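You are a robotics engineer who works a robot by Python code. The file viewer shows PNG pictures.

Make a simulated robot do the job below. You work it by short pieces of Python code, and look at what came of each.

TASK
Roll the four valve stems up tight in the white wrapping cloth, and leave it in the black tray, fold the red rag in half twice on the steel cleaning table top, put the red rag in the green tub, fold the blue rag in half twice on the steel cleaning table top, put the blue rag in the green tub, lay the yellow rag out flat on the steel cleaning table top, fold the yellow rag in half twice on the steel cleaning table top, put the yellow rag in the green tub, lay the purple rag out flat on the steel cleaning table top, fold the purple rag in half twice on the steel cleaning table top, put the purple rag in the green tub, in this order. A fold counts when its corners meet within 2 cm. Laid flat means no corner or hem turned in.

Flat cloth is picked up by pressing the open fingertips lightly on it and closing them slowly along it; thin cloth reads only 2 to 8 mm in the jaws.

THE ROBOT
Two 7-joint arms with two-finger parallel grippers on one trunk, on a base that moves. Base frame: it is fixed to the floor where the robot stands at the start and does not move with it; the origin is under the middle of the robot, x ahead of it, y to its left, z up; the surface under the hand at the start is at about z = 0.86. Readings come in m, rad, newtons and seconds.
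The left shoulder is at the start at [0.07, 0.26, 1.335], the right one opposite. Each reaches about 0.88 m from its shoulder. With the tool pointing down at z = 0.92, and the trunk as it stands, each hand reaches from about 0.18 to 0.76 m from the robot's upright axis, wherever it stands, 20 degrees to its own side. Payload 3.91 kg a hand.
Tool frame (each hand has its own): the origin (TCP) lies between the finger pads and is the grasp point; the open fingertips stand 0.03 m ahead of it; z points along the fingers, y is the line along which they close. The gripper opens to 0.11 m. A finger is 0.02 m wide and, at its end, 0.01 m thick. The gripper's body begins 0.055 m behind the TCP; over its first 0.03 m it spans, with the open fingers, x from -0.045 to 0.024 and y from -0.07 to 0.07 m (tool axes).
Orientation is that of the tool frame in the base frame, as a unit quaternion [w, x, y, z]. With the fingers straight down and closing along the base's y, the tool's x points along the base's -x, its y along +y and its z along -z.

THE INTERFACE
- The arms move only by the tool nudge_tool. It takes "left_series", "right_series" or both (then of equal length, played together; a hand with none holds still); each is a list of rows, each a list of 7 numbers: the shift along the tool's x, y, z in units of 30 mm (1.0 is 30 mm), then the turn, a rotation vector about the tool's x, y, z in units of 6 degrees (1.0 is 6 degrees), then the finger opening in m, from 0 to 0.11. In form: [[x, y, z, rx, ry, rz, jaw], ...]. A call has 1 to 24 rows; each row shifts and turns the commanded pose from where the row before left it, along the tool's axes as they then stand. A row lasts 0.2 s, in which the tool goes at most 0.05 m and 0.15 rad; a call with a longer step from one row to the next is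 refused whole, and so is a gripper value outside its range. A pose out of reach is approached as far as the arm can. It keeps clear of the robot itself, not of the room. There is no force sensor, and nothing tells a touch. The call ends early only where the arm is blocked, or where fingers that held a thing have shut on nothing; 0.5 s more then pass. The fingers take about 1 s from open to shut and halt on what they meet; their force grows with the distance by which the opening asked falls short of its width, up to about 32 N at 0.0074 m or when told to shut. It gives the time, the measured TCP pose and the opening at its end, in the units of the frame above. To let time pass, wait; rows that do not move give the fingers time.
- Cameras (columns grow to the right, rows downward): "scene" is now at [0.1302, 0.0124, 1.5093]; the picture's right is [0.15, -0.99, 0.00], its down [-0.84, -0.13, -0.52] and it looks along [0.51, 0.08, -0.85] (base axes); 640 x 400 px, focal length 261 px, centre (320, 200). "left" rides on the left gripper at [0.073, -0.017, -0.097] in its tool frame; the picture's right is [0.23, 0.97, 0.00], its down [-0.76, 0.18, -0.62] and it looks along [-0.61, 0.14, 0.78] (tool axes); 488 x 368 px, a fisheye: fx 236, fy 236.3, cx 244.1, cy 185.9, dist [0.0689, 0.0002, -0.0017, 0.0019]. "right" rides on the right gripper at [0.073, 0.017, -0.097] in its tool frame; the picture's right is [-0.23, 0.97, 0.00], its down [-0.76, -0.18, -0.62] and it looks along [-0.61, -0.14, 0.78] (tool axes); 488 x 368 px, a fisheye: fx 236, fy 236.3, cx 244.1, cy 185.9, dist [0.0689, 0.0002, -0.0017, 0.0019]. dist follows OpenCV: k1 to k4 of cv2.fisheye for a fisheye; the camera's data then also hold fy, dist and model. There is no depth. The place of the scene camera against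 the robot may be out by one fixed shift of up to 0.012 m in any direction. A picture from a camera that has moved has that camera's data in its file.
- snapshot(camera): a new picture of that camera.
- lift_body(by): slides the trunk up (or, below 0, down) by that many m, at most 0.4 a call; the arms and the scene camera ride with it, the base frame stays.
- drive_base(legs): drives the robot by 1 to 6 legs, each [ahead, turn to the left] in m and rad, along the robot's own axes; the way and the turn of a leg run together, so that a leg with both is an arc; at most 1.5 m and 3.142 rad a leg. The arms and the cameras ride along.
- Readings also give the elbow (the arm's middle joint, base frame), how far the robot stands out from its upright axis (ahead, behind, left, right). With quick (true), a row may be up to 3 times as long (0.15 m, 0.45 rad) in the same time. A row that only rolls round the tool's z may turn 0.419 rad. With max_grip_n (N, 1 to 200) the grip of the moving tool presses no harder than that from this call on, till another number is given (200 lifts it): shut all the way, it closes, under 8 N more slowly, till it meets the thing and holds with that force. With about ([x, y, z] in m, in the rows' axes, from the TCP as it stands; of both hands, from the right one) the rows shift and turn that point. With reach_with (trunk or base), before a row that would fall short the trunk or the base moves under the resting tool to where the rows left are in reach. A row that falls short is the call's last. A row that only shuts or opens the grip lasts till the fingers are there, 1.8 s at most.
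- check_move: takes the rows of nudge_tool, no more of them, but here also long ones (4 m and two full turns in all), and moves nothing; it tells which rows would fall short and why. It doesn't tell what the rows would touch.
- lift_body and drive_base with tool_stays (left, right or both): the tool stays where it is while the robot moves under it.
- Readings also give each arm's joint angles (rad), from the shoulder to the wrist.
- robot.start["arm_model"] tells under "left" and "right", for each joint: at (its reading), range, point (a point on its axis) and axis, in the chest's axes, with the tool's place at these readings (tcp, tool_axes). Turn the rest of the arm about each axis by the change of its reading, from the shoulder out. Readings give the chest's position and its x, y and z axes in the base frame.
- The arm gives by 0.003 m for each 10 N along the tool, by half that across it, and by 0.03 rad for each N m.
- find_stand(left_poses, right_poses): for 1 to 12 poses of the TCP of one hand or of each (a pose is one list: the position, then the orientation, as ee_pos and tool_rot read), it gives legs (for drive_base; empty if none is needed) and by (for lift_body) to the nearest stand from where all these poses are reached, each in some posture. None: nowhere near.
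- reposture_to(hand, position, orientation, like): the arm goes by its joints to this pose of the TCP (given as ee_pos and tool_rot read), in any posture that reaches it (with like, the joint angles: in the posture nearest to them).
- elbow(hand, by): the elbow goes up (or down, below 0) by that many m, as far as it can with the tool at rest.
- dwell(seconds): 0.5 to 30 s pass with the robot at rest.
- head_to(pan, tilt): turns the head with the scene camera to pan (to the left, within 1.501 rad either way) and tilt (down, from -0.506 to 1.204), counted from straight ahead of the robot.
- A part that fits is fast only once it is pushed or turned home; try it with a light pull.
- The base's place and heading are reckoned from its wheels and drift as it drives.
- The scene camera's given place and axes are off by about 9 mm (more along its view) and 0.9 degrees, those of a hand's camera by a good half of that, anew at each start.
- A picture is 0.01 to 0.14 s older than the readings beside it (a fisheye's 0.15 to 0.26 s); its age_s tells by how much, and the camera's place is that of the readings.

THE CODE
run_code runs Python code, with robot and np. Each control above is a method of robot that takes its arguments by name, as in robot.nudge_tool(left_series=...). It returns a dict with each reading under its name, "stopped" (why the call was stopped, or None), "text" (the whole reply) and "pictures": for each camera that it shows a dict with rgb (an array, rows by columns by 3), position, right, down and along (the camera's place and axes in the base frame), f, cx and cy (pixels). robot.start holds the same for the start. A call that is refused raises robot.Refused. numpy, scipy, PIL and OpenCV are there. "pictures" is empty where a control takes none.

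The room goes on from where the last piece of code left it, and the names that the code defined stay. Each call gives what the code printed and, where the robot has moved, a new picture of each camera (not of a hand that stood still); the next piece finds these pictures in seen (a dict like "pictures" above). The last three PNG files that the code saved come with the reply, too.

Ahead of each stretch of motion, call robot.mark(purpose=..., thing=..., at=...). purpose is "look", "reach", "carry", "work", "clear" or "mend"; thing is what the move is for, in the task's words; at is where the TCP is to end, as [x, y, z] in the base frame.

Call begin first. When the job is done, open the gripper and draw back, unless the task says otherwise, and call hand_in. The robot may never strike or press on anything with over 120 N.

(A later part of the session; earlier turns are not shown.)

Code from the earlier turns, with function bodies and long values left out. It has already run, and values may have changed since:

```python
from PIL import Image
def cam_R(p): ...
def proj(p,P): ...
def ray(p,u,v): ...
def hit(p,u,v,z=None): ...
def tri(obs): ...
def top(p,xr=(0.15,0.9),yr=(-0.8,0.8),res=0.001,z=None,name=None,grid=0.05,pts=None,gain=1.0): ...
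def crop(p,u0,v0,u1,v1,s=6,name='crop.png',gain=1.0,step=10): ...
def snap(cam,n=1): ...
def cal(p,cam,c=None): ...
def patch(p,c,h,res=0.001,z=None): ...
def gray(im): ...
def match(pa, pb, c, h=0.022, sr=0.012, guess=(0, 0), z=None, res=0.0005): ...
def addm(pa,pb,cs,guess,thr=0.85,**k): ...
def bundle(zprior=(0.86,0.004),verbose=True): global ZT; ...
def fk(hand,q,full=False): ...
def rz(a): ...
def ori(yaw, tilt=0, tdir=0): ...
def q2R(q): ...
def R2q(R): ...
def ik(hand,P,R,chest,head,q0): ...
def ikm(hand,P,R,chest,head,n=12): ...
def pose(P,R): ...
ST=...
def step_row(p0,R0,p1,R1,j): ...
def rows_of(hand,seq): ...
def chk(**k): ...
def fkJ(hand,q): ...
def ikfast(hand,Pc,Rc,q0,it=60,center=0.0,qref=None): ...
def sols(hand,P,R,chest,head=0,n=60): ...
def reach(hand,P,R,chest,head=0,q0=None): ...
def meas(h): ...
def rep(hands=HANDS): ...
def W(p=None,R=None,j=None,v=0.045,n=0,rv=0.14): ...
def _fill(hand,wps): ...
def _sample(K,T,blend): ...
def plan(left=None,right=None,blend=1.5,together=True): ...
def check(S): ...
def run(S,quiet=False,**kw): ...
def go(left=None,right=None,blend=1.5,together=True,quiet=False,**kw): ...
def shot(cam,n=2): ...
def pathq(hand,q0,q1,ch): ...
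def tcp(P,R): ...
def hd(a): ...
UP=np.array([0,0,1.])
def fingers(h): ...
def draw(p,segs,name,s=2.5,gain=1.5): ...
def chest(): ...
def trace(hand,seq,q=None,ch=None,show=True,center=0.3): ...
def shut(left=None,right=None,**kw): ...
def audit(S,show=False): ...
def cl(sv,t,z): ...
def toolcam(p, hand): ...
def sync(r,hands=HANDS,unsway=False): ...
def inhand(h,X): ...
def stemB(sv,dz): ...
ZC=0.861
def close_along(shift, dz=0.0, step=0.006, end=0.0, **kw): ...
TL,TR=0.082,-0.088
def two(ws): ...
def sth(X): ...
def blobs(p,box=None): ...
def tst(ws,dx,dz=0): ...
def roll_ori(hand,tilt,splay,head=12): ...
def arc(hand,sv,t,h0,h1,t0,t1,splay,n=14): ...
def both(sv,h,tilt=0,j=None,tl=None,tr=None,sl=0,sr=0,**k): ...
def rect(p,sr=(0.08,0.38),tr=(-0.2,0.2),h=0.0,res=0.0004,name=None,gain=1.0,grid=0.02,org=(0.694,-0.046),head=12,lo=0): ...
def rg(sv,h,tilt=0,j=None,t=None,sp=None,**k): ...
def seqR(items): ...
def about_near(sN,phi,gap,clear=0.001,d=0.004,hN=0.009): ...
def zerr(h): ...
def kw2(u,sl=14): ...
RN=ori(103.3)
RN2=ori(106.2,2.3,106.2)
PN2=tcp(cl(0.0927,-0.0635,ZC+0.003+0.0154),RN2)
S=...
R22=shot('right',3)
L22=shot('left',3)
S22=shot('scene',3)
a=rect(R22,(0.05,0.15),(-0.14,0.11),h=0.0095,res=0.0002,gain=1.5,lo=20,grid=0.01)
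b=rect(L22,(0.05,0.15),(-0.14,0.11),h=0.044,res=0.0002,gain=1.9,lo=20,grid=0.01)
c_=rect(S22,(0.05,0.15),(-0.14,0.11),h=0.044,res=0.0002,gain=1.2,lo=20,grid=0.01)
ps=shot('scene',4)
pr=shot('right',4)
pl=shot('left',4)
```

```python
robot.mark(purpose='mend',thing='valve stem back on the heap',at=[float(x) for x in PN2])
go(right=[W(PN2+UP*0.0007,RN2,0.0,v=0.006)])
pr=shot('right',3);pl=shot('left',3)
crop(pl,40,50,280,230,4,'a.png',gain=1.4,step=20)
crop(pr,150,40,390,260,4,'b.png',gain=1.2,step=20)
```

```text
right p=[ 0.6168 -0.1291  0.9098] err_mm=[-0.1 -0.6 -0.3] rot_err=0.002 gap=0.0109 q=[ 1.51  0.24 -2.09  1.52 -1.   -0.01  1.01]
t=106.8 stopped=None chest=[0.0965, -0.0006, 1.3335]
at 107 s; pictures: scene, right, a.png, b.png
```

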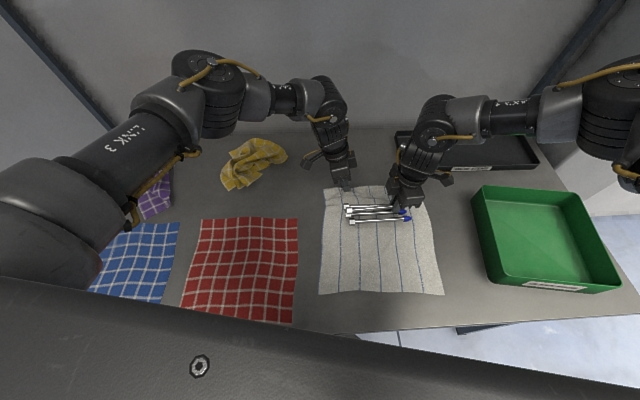

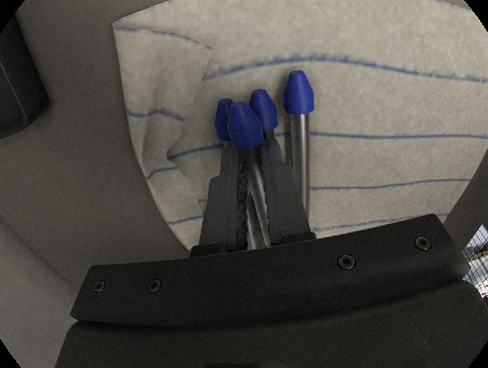

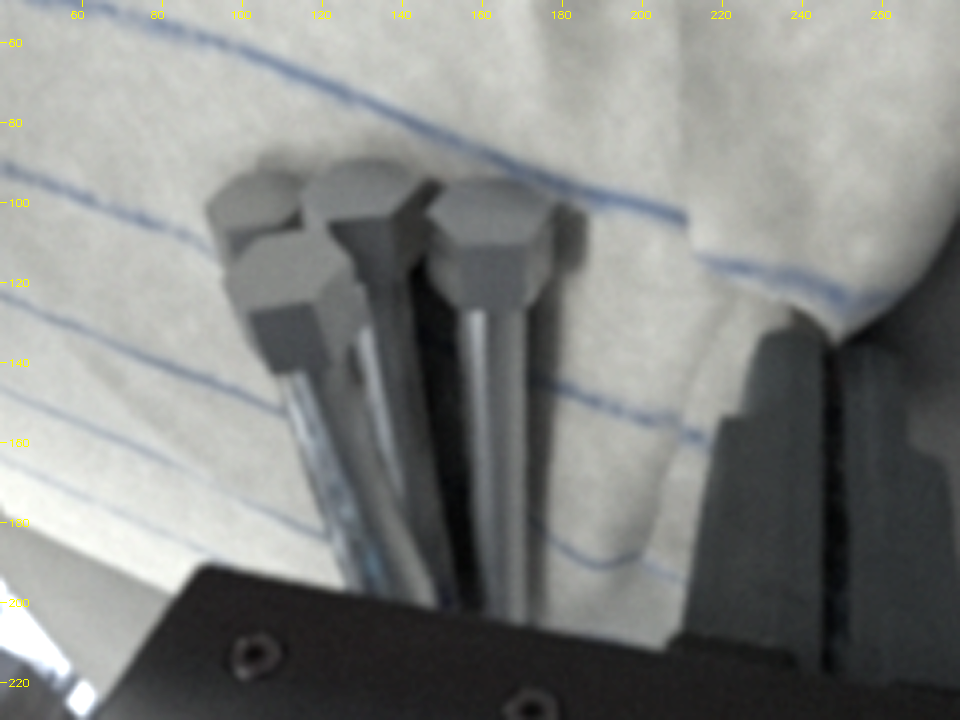

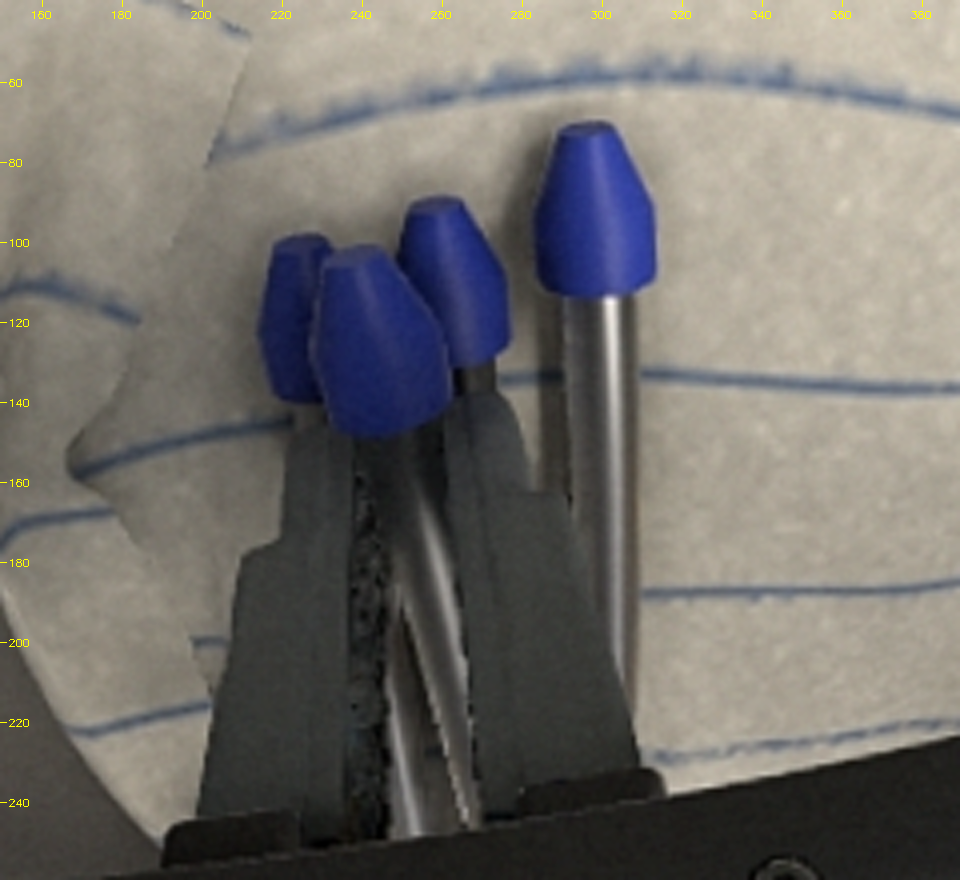

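```python
for nm,uv,hs in (('held',(113,116),(0.025,0.03,0.035)),('near',(105,99),(0.01,)),('mid',(131,96),(0.01,)),('far',(162,102),(0.01,))):
    for h in hs: print(nm,h,np.round(sth(hit(pl,uv[0],uv[1],ZC+h)),4))
ps=shot('scene',4)
crop(ps,335,190,425,235,10,'a.png',step=5)
print(sth(pl['position']))
```

```text
held 0.025 [0.104 0.066 0.025]
held 0.03 [0.099 0.071 0.03 ]
held 0.035 [0.095 0.076 0.035]
near 0.01 [0.122 0.065 0.01 ]
mid 0.01 [0.099 0.073 0.01 ]
far 0.01 [0.075 0.075 0.01 ]
[0.014 0.164 0.123]
at 107 s; pictures: a.png
```

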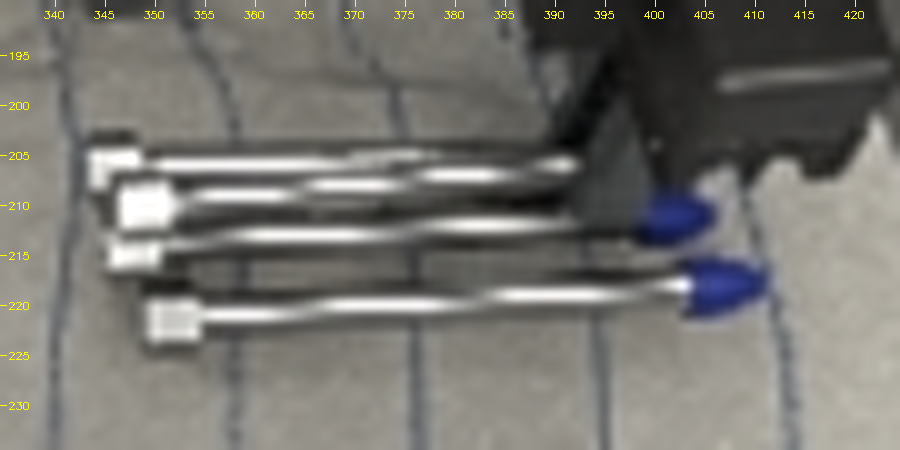

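```python
robot.mark(purpose='clear',thing='valve stem',at=[float(x) for x in PN2+UP*0.03])
p0=ST['cmd']['right'][0]
run({'right':[(p0-UP*0.0005,RN2,0.012),(p0-UP*0.0005,RN2,0.016),(p0-UP*0.0005,RN2,0.020),(p0,RN2,0.022),(p0+UP*0.006,RN2,0.023),(p0+UP*0.018,RN2,0.025),(p0+UP*0.03,RN2,0.028)]})
pr=shot('right',3);pl=shot('left',3);ps=shot('scene',4)
crop(pl,40,50,280,230,4,'a.png',gain=1.4,step=20)
crop(pr,120,40,390,260,3,'b.png',gain=1.2,step=20)
rect(ps,sr=(-0.04,0.20),tr=(-0.2,0.2),h=0.008,res=0.0005,name='c.png')
```

```text
right p=[ 0.617  -0.1288  0.9404] err_mm=[ 0.1 -0.3  0.3] rot_err=0.002 gap=0.0279 q=[ 1.57  0.26 -2.06  1.58 -1.05  0.01  1.04]
t=108.8 stopped=None chest=[0.0962, -0.0006, 1.3335]
at 109 s; pictures: scene, right, a.png, b.png, c.png
```

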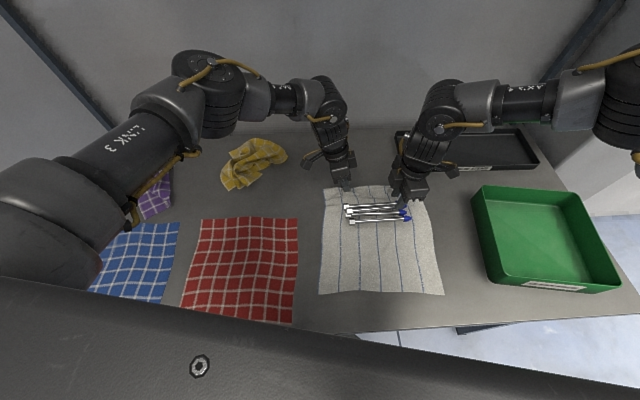

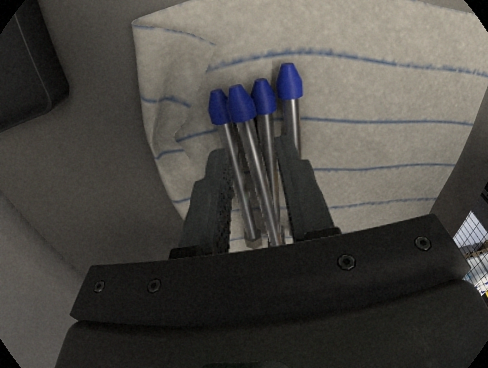

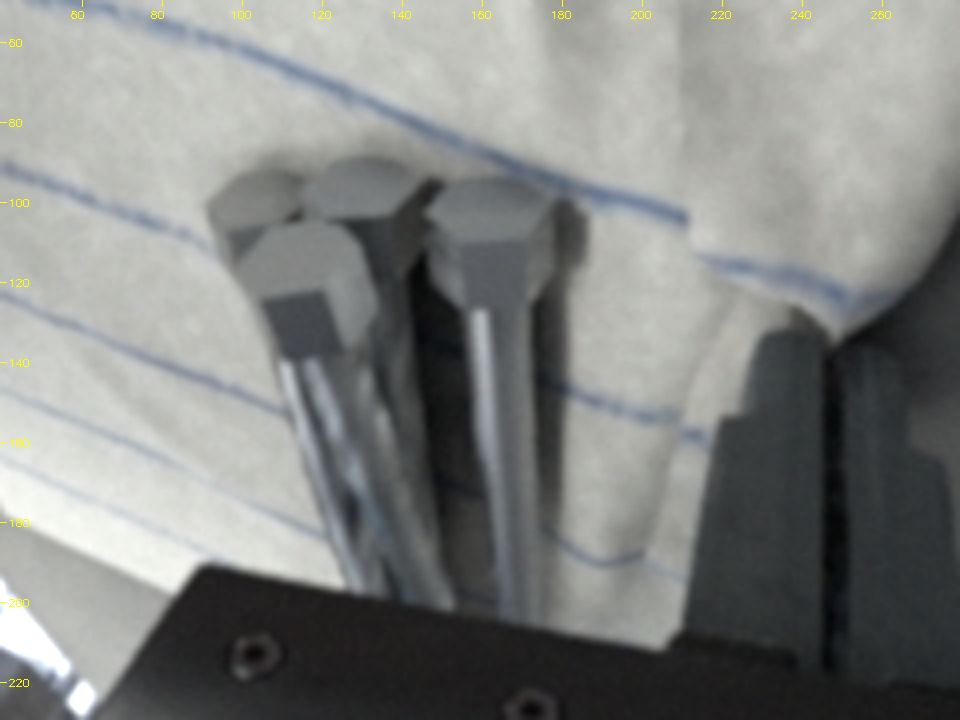

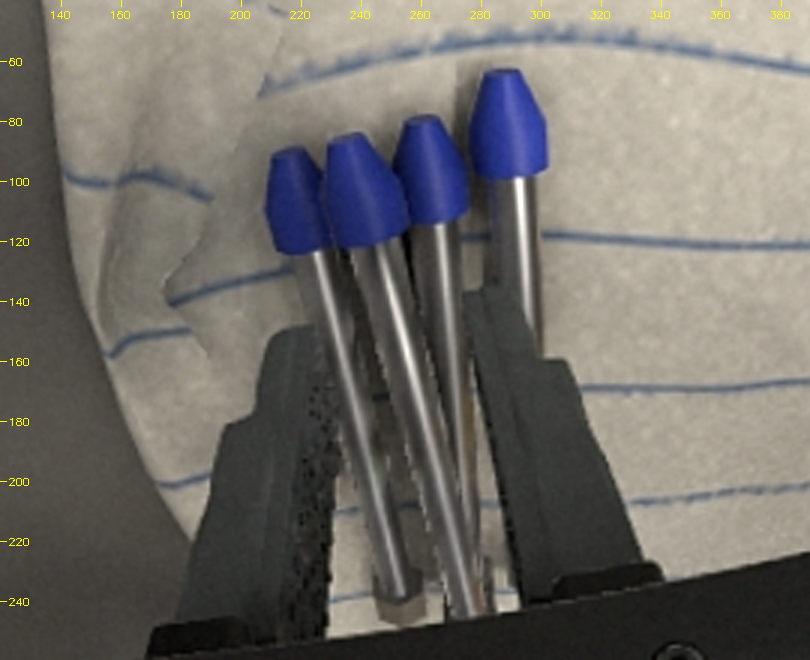

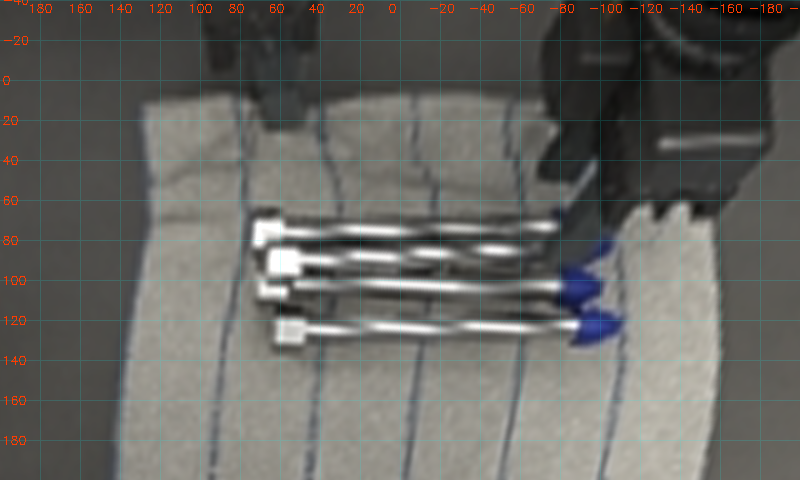

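```python
pl=shot('left',5);pr=shot('right',5)
rect(pl,sr=(-0.03,0.16),tr=(-0.04,0.17),h=0.002,res=0.00022,name='a.png',gain=1.6,grid=0.01,lo=20)
rect(pr,sr=(-0.03,0.16),tr=(-0.18,0.03),h=0.002,res=0.00022,name='b.png',gain=1.8,grid=0.01,lo=30)
rect(ps,sr=(-0.03,0.16),tr=(-0.18,0.17),h=0.002,res=0.00035,name='c.png',gain=1.9,grid=0.01,lo=30)
```

```text
at 109 s; pictures: a.png, b.png, c.png
```

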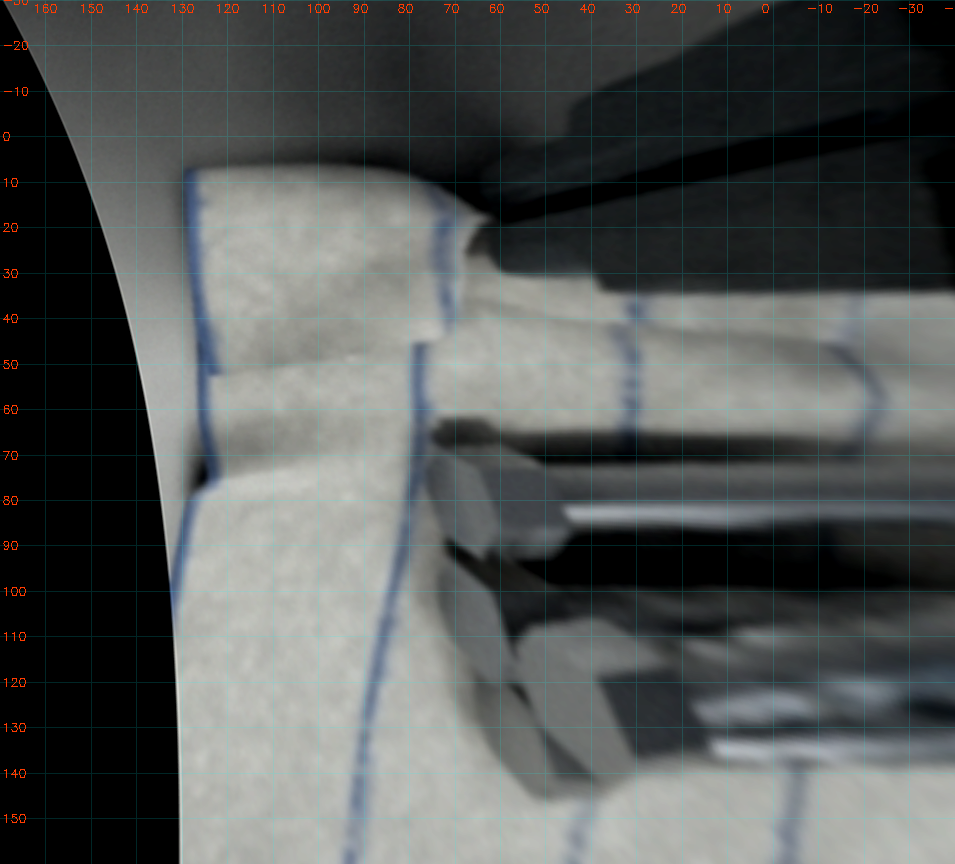

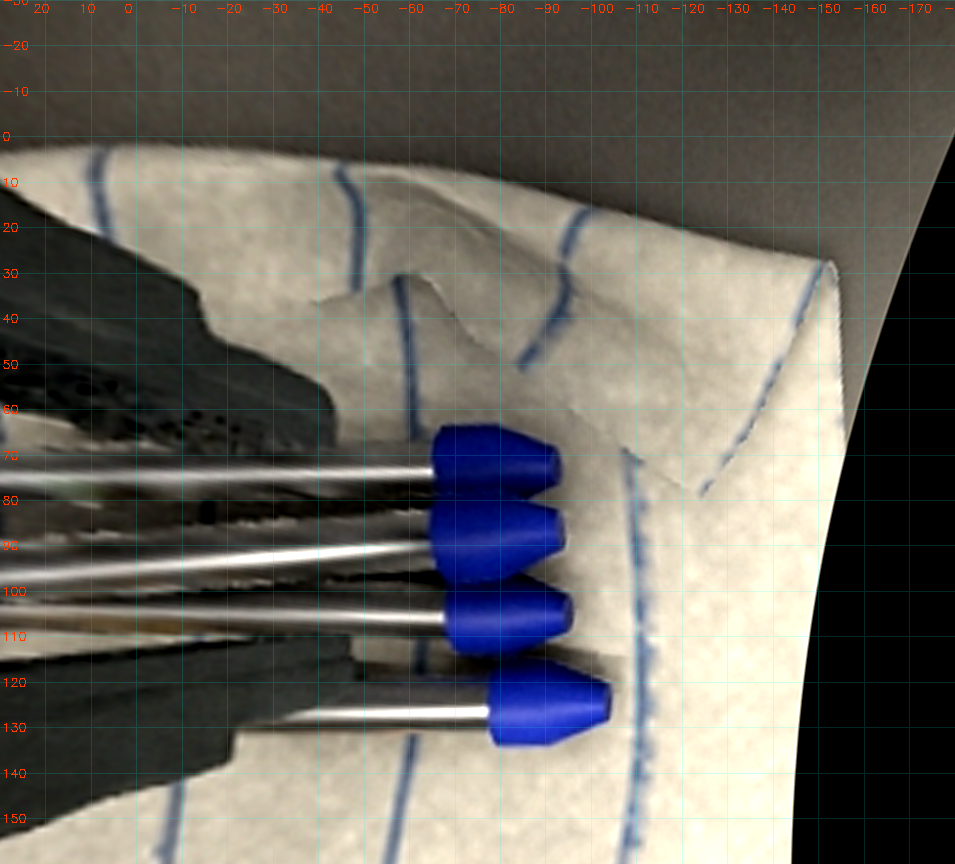

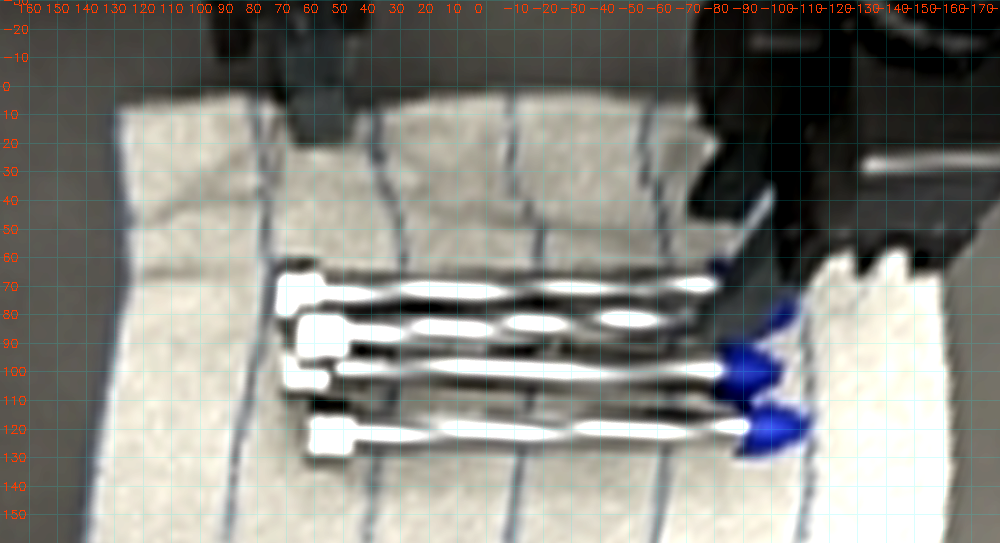

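```python
print(TL,TR)
for sp in (0,5,10):
  for tilt in (-5,0):
    S=plan(right=[rg(0.05,0.04,tilt,0.028,-0.065,sp),rg(0.014,0.02,tilt,0.028,-0.065,sp),rg(0.014,0.0,tilt,0.028,-0.065,sp,v=0.012)])
    print(sp,tilt);audit(S)
print(sth(ST['cmd']['left'][0]+0.03*ST['cmd']['left'][1][:,2]))
```

```text
0.082 -0.088
0 -5
right rows 6 min elbow 0.81 max step 0.26 max err 0.0000 q2min -0.03 q5min -1.13
every row is in reach
0 0
right rows 6 min elbow 0.98 max step 0.21 max err 0.0000 q2min 0.07 q5min -1.13
every row is in reach
5 -5
right rows 6 min elbow 0.84 max step 0.25 max err 0.0000 q2min 0.03 q5min -1.09
every row is in reach
5 0
right rows 6 min elbow 1.00 max step 0.20 max err 0.0000 q2min 0.12 q5min -1.08
every row is in reach
10 -5
right rows 6 min elbow 0.86 max step 0.25 max err 0.0000 q2min 0.08 q5min -1.06
every row is in reach
10 0
right rows 6 min elbow 1.01 max step 0.20 max err 0.0000 q2min 0.17 q5min -1.06
every row is in reach
[0.018 0.06  0.01 ]
at 109 s; pictures: scene
```

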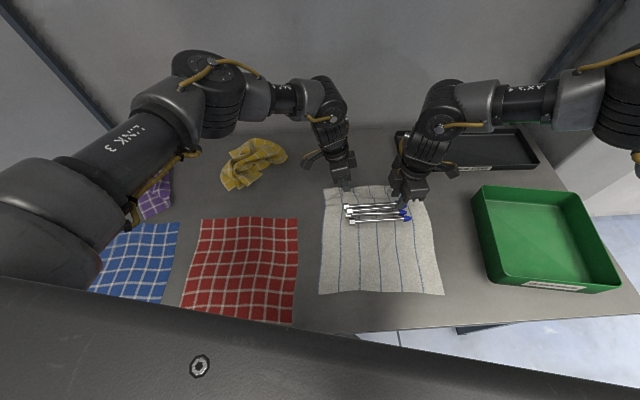

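```python
tR=-0.068
w=rg(0.016,0.013,0,0.030,tR,3,v=0.02)
robot.mark(purpose='reach',thing='white wrapping cloth (flap)',at=[float(x) for x in rg(0.016,0.0,0,0.03,tR,3)['p']])
go(right=[rg(0.05,0.045,0,0.030,tR,3,v=0.025),rg(0.018,0.028,0,0.030,tR,3,v=0.02),w])
pr=shot('right',4)
crop(pr,140,20,380,240,4,'a.png',gain=1.4,step=20)
rect(pr,sr=(-0.03,0.11),tr=(-0.18,0.0),h=0.003,res=0.0002,name='b.png',gain=1.8,grid=0.01,lo=30)
```

```text
right p=[ 0.6933 -0.118   0.9034] err_mm=[ 0.5 -0.6 -0.6] rot_err=0.004 gap=0.0309 q=[ 1.47  0.1  -2.1   1.08 -1.01  0.19  0.85]
t=110.5 stopped=None chest=[0.0962, -0.0006, 1.3335]
at 111 s; pictures: scene, right, a.png, b.png
```

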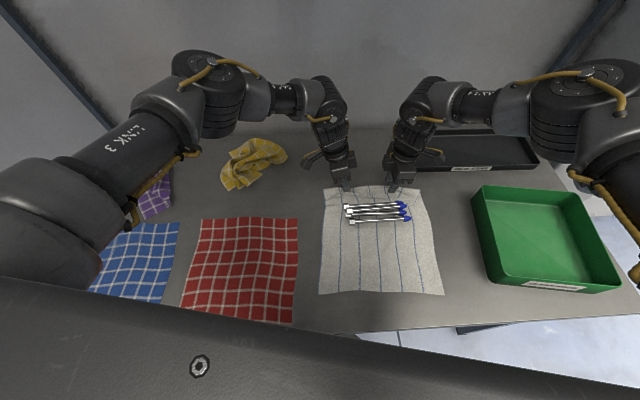

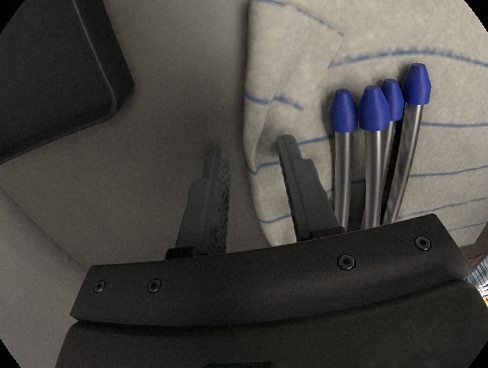

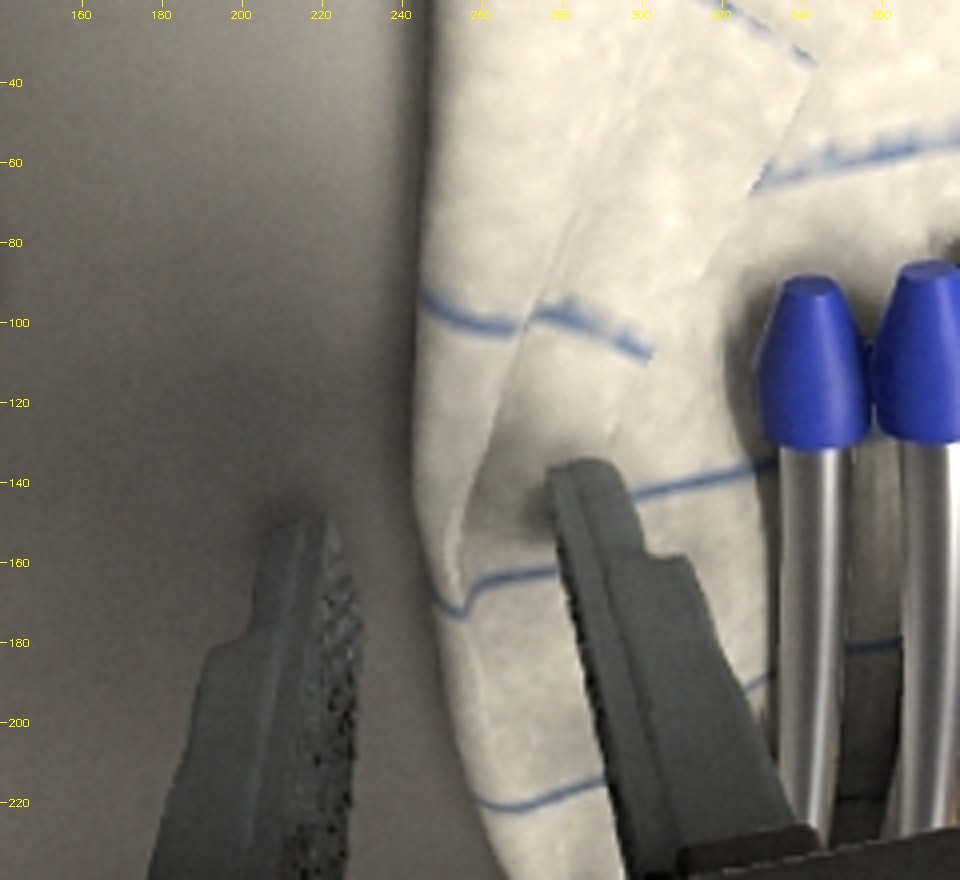

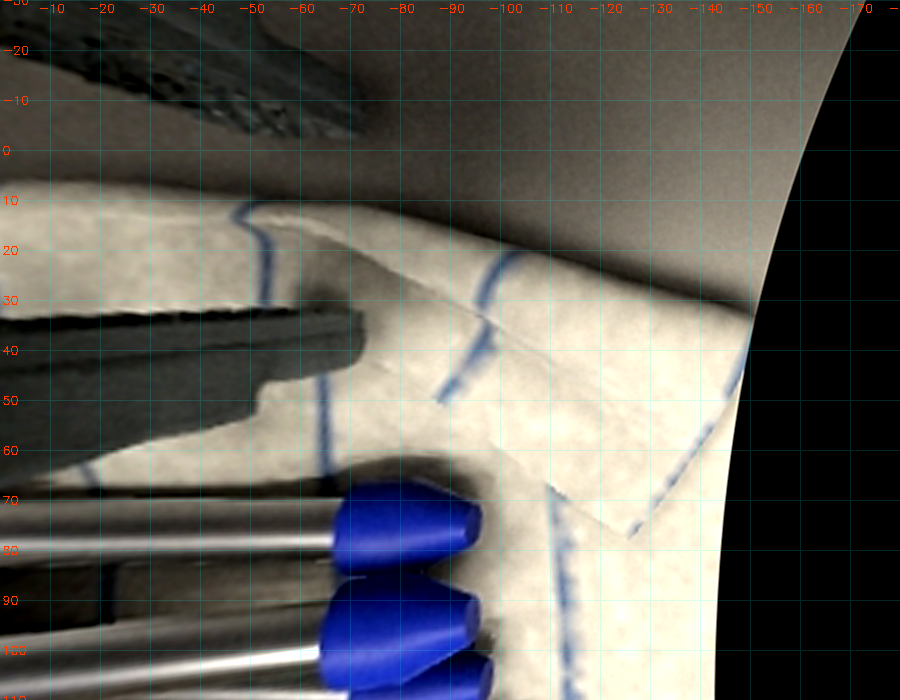

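```python
go(right=[rg(0.016,0.003,0,0.026,tR,3,v=0.008)],quiet=True)
close_along({'right':np.zeros(3)},dz=0,step=0.007)
pr=shot('right',3)
crop(pr,140,20,380,240,4,'a.png',gain=1.4,step=20)
```

```text
right p=[ 0.6931 -0.1181  0.8941] err_mm=[ 0.3 -0.7  0.1] rot_err=0.004 gap=0.0020 q=[ 1.45  0.1  -2.11  1.06 -1.    0.18  0.84]
t=113.6 stopped=None chest=[0.0963, -0.0005, 1.3335]
at 114 s; pictures: scene, right, a.png
```

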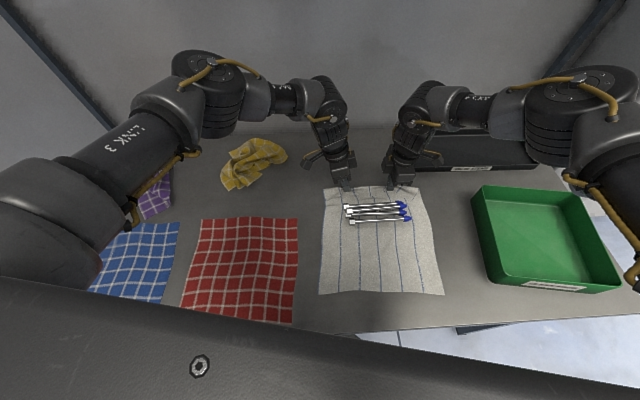

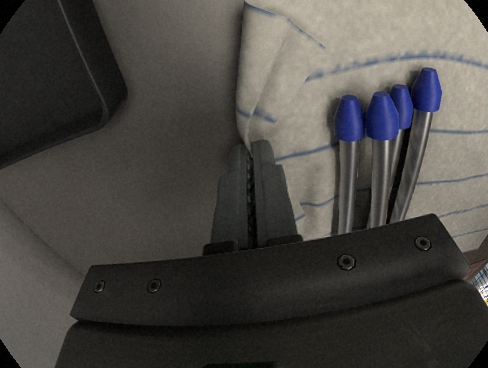

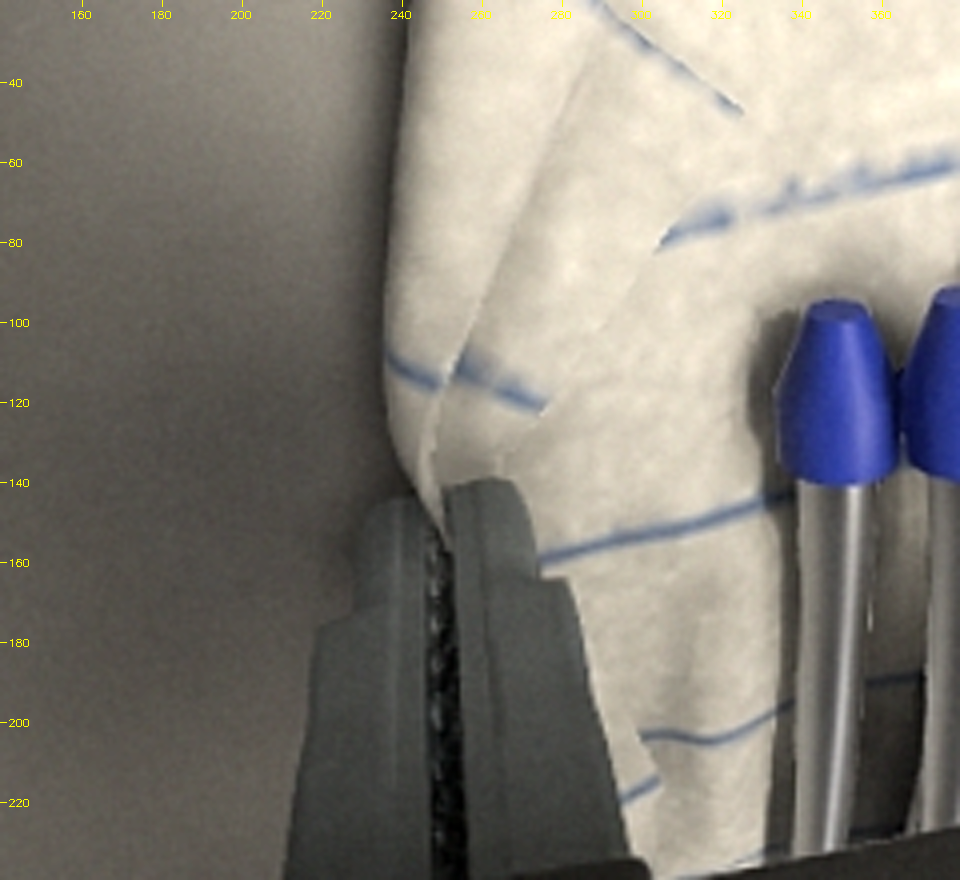

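```python
kw=dict(tl=0.06,tr=tR,sl=12,sr=3,v=0.014)
ws=[both(0.022,0.026,-6,0.0,**kw),both(0.041,0.047,-6,0.0,**kw),both(0.066,0.056,-6,0.0,**kw)]
robot.mark(purpose='work',thing='white wrapping cloth (flap over the stems)',at=[float(x) for x in both(0.1,0.05,0,0.0,**kw)[1]['p']])
S=plan(**two(ws));audit(S);run(S)
pr=shot('right',3);pl=shot('left',3)
crop(pl,90,20,330,240,4,'a.png',gain=1.5,step=20)
crop(pr,160,20,400,240,4,'b.png',gain=1.4,step=20)
ps=shot('scene',4);crop(ps,310,170,440,240,7,'c.png',gain=1.3)
```

```text
left rows 8 min elbow 1.00 max step 0.07 max err 0.0000 q2min 0.03 q5min -1.05
right rows 8 min elbow 0.98 max step 0.08 max err 0.0000 q2min 0.07 q5min -1.12
every row is in reach
left p=[0.62   0.0061 0.947 ] err_mm=[1.3 0.4 0.8] rot_err=0.011 gap=0.0017 q=[ 1.49  0.1  -1.92  1.4  -0.99  0.1   1.54]
right p=[ 0.6477 -0.127   0.9468] err_mm=[0.7 0.1 0. ] rot_err=0.006 gap=0.0020 q=[ 1.56  0.18 -2.06  1.32 -1.11  0.22  0.97]
t=115.7 stopped=None chest=[0.0965, -0.0006, 1.3337]
at 116 s; pictures: scene, right, left, a.png, b.png, c.png
```

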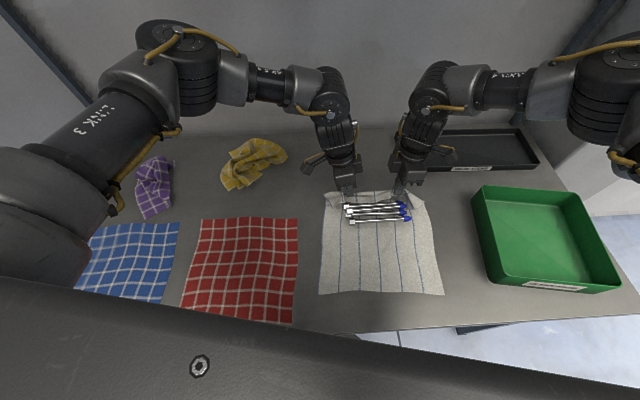

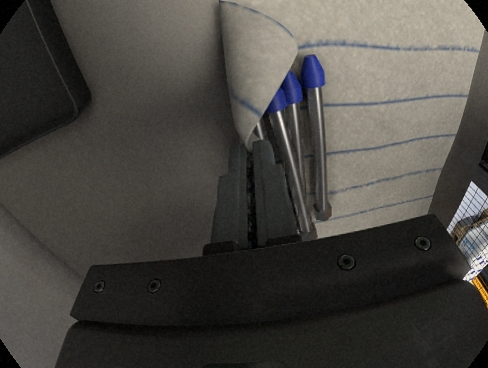

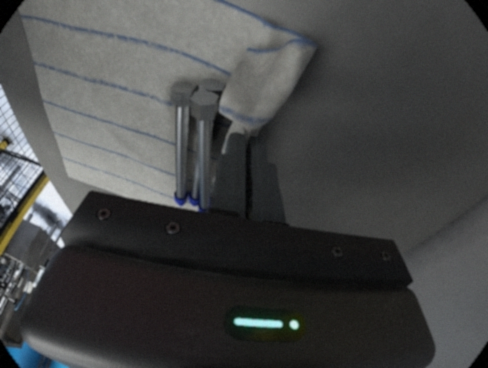

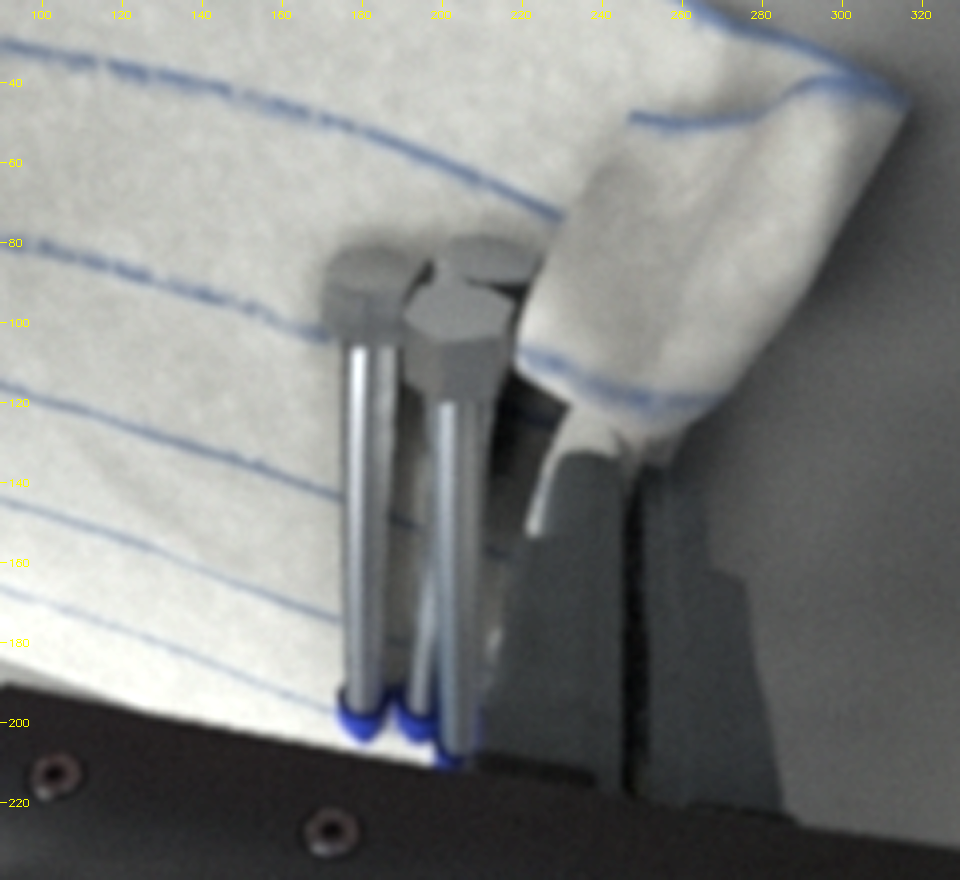

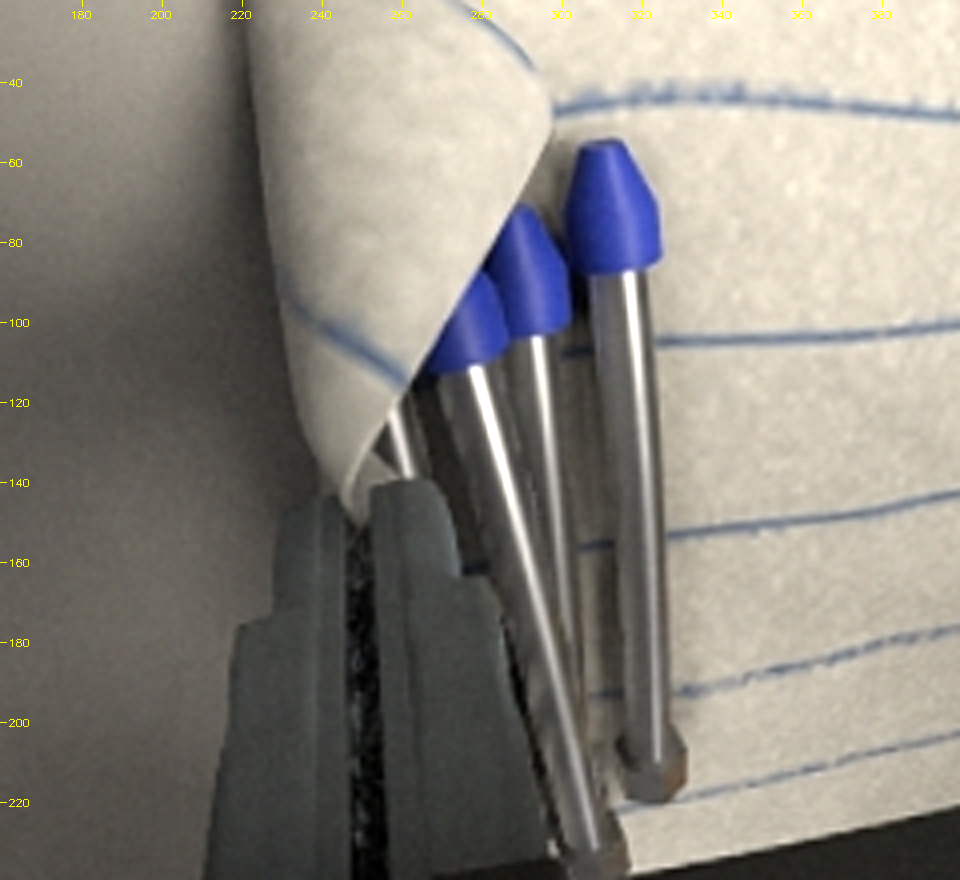

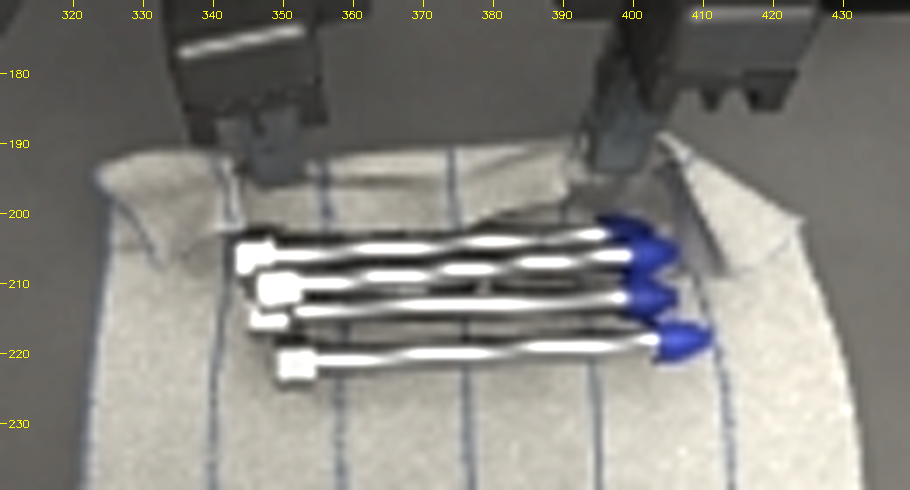

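```python
def b2(sl_,hl_,sr_,hr_,tilt=0,j=None,tl=0.06,tr=-0.068,spl=12,spr=3,**k):
    RL_,RR_=roll_ori('left',tilt,spl),roll_ori('right',tilt,spr)
    return W(tcp(cl(sl_,tl,ZC+hl_),RL_),RL_,j,**k),W(tcp(cl(sr_,tr,ZC+hr_),RR_),RR_,j,**k)
ws=[b2(0.086,0.056,0.086,0.053,-4,0.0,v=0.011),b2(0.103,0.050,0.106,0.044,0,0.0,v=0.009)]
S=plan(**two(ws));audit(S);run(S)
pr=shot('right',3);pl=shot('left',3)
crop(pl,120,20,360,240,4,'a.png',gain=1.5,step=20)
crop(pr,140,20,380,240,4,'b.png',gain=1.4,step=20)
ps=shot('scene',4);crop(ps,310,170,440,240,7,'c.png',gain=1.3)
```

```text
left rows 7 min elbow 1.41 max step 0.04 max err 0.0000 q2min 0.10 q5min -1.05
right rows 7 min elbow 1.35 max step 0.06 max err 0.0000 q2min 0.19 q5min -1.09
every row is in reach
left p=[ 0.5796 -0.0027  0.9407] err_mm=[ 0.1 -0.1  0.4] rot_err=0.010 gap=0.0014 q=[ 1.48  0.1  -1.94  1.62 -0.98 -0.14  1.7 ]
right p=[ 0.6052 -0.1362  0.9345] err_mm=[ 0.4 -0.1 -0.5] rot_err=0.006 gap=0.0020 q=[ 1.54  0.3  -2.03  1.62 -1.05 -0.03  1.11]
t=117.7 stopped=None chest=[0.0965, -0.0007, 1.3344]
at 118 s; pictures: scene, right, left, a.png, b.png, c.png
```

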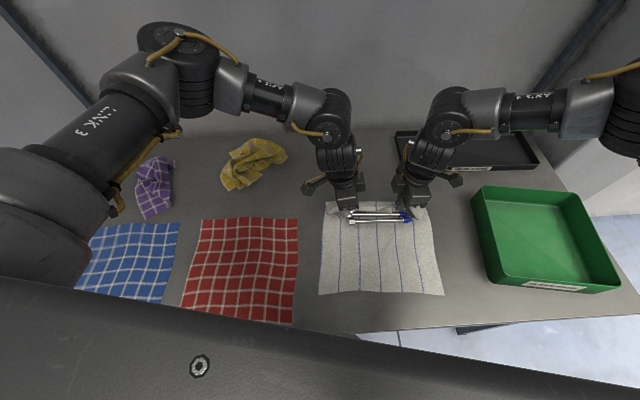

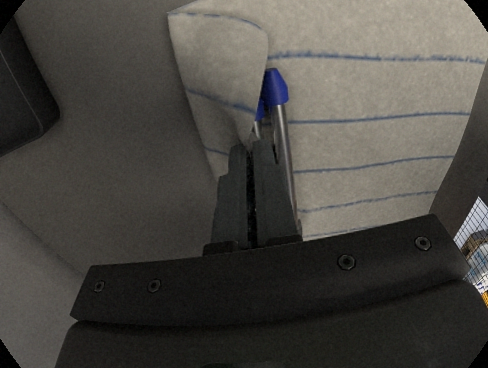

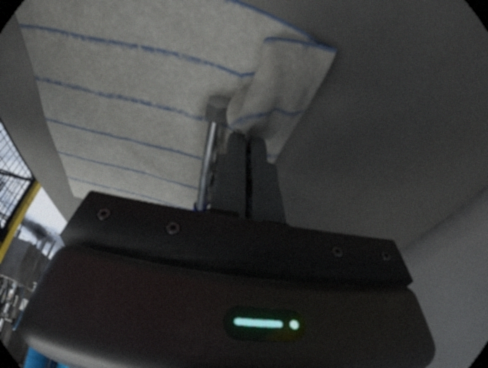

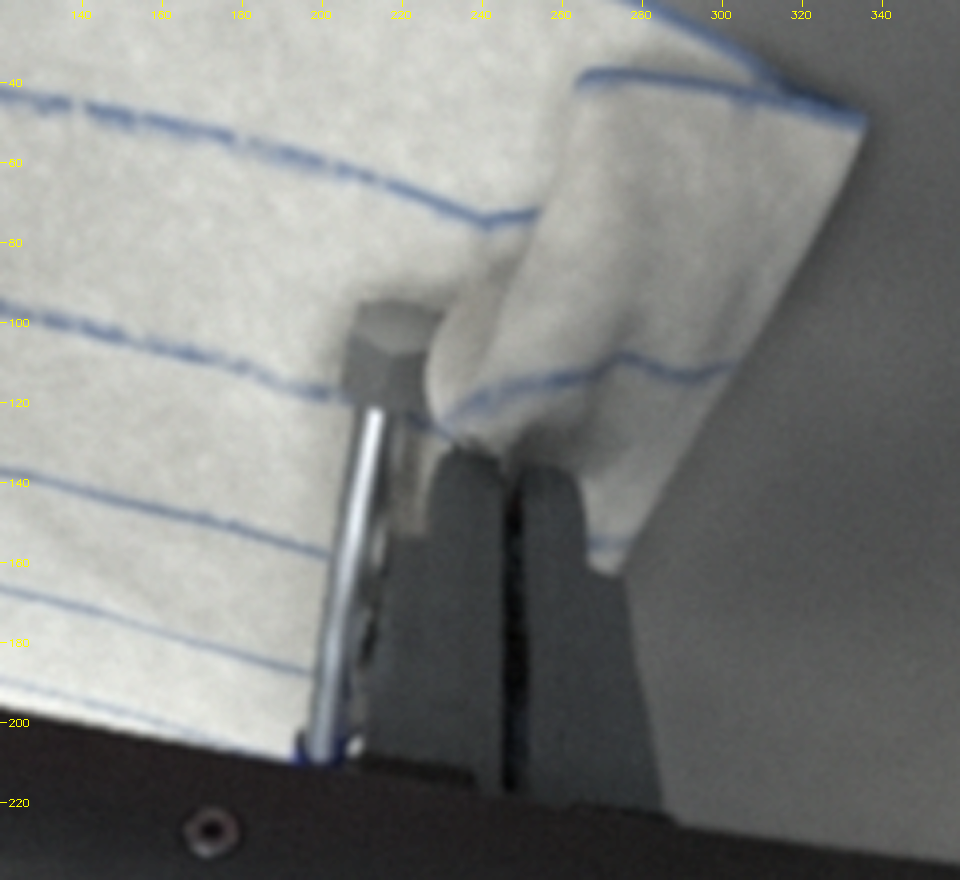

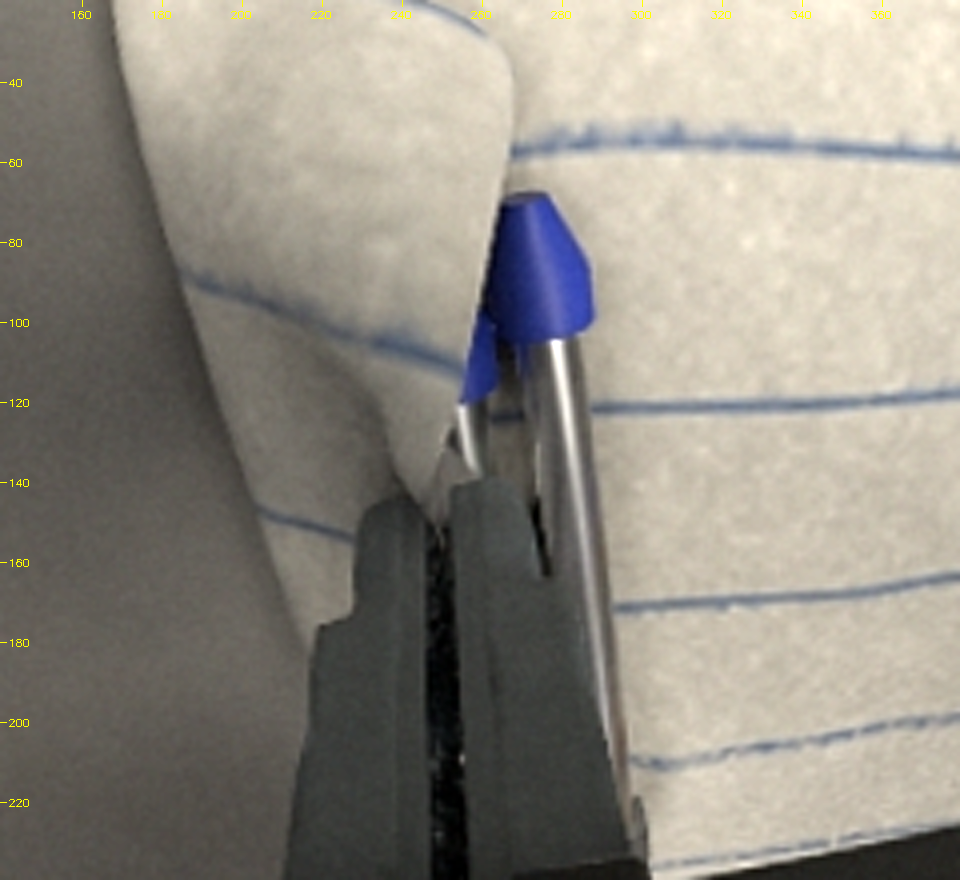

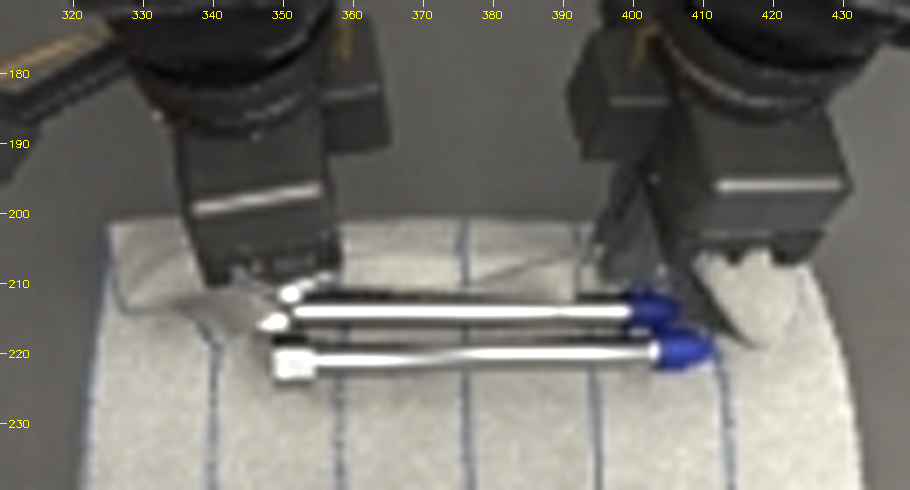

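```python
def sw(fl,hl,fr,hr,j,tilt=0,**k): return b2(fl+j/2,hl,fr+j/2,hr,tilt,j,**k)
ws=[b2(0.107,0.0485,0.110,0.040,3,0.0,v=0.006),
    sw(0.107,0.0485,0.110,0.040,0.018,3,n=3),
    sw(0.116,0.048,0.117,0.037,0.026,3,n=2),
    sw(0.127,0.043,0.128,0.029,0.030,3,n=2),
    sw(0.141,0.032,0.141,0.026,0.032,3,n=2),
    sw(0.155,0.030,0.155,0.025,0.032,3,n=1),
    b2(0.21,0.05,0.21,0.05,0,0.034,tl=0.075,tr=-0.08,spl=12,spr=3,v=0.03)]
robot.mark(purpose='work',thing='white wrapping cloth (stroke the flap over the stems)',at=[float(x) for x in ws[-1][1]['p']])
S=plan(**two(ws),blend=1.0);audit(S);run(S)
pr=shot('right',3);pl=shot('left',3)
crop(pl,220,20,460,240,4,'a.png',gain=1.5,step=20)
crop(pr,40,20,280,240,4,'b.png',gain=1.4,step=20)
ps=shot('scene',4);crop(ps,310,170,440,240,7,'c.png',gain=1.3)
```

```text
left rows 14 min elbow 1.62 max step 0.09 max err 0.0000 q2min 0.05 q5min -1.08
right rows 14 min elbow 1.65 max step 0.09 max err 0.0000 q2min 0.31 q5min -1.08
every row is in reach
left p=[ 0.4725 -0.0103  0.9407] err_mm=[ 0.8 -0.1  0.4] rot_err=0.008 gap=0.0330 q=[ 1.45  0.06 -1.94  1.96 -1.06 -0.36  2.03]
right p=[ 0.5066 -0.1699  0.9416] err_mm=[ 1.1 -0.5  0.6] rot_err=0.006 gap=0.0330 q=[ 1.54  0.43 -2.06  2.05 -1.08 -0.24  1.35]
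t=121.0 stopped=None chest=[0.0967, -0.0008, 1.3342]
at 121 s; pictures: scene, right, left, a.png, b.png, c.png
```

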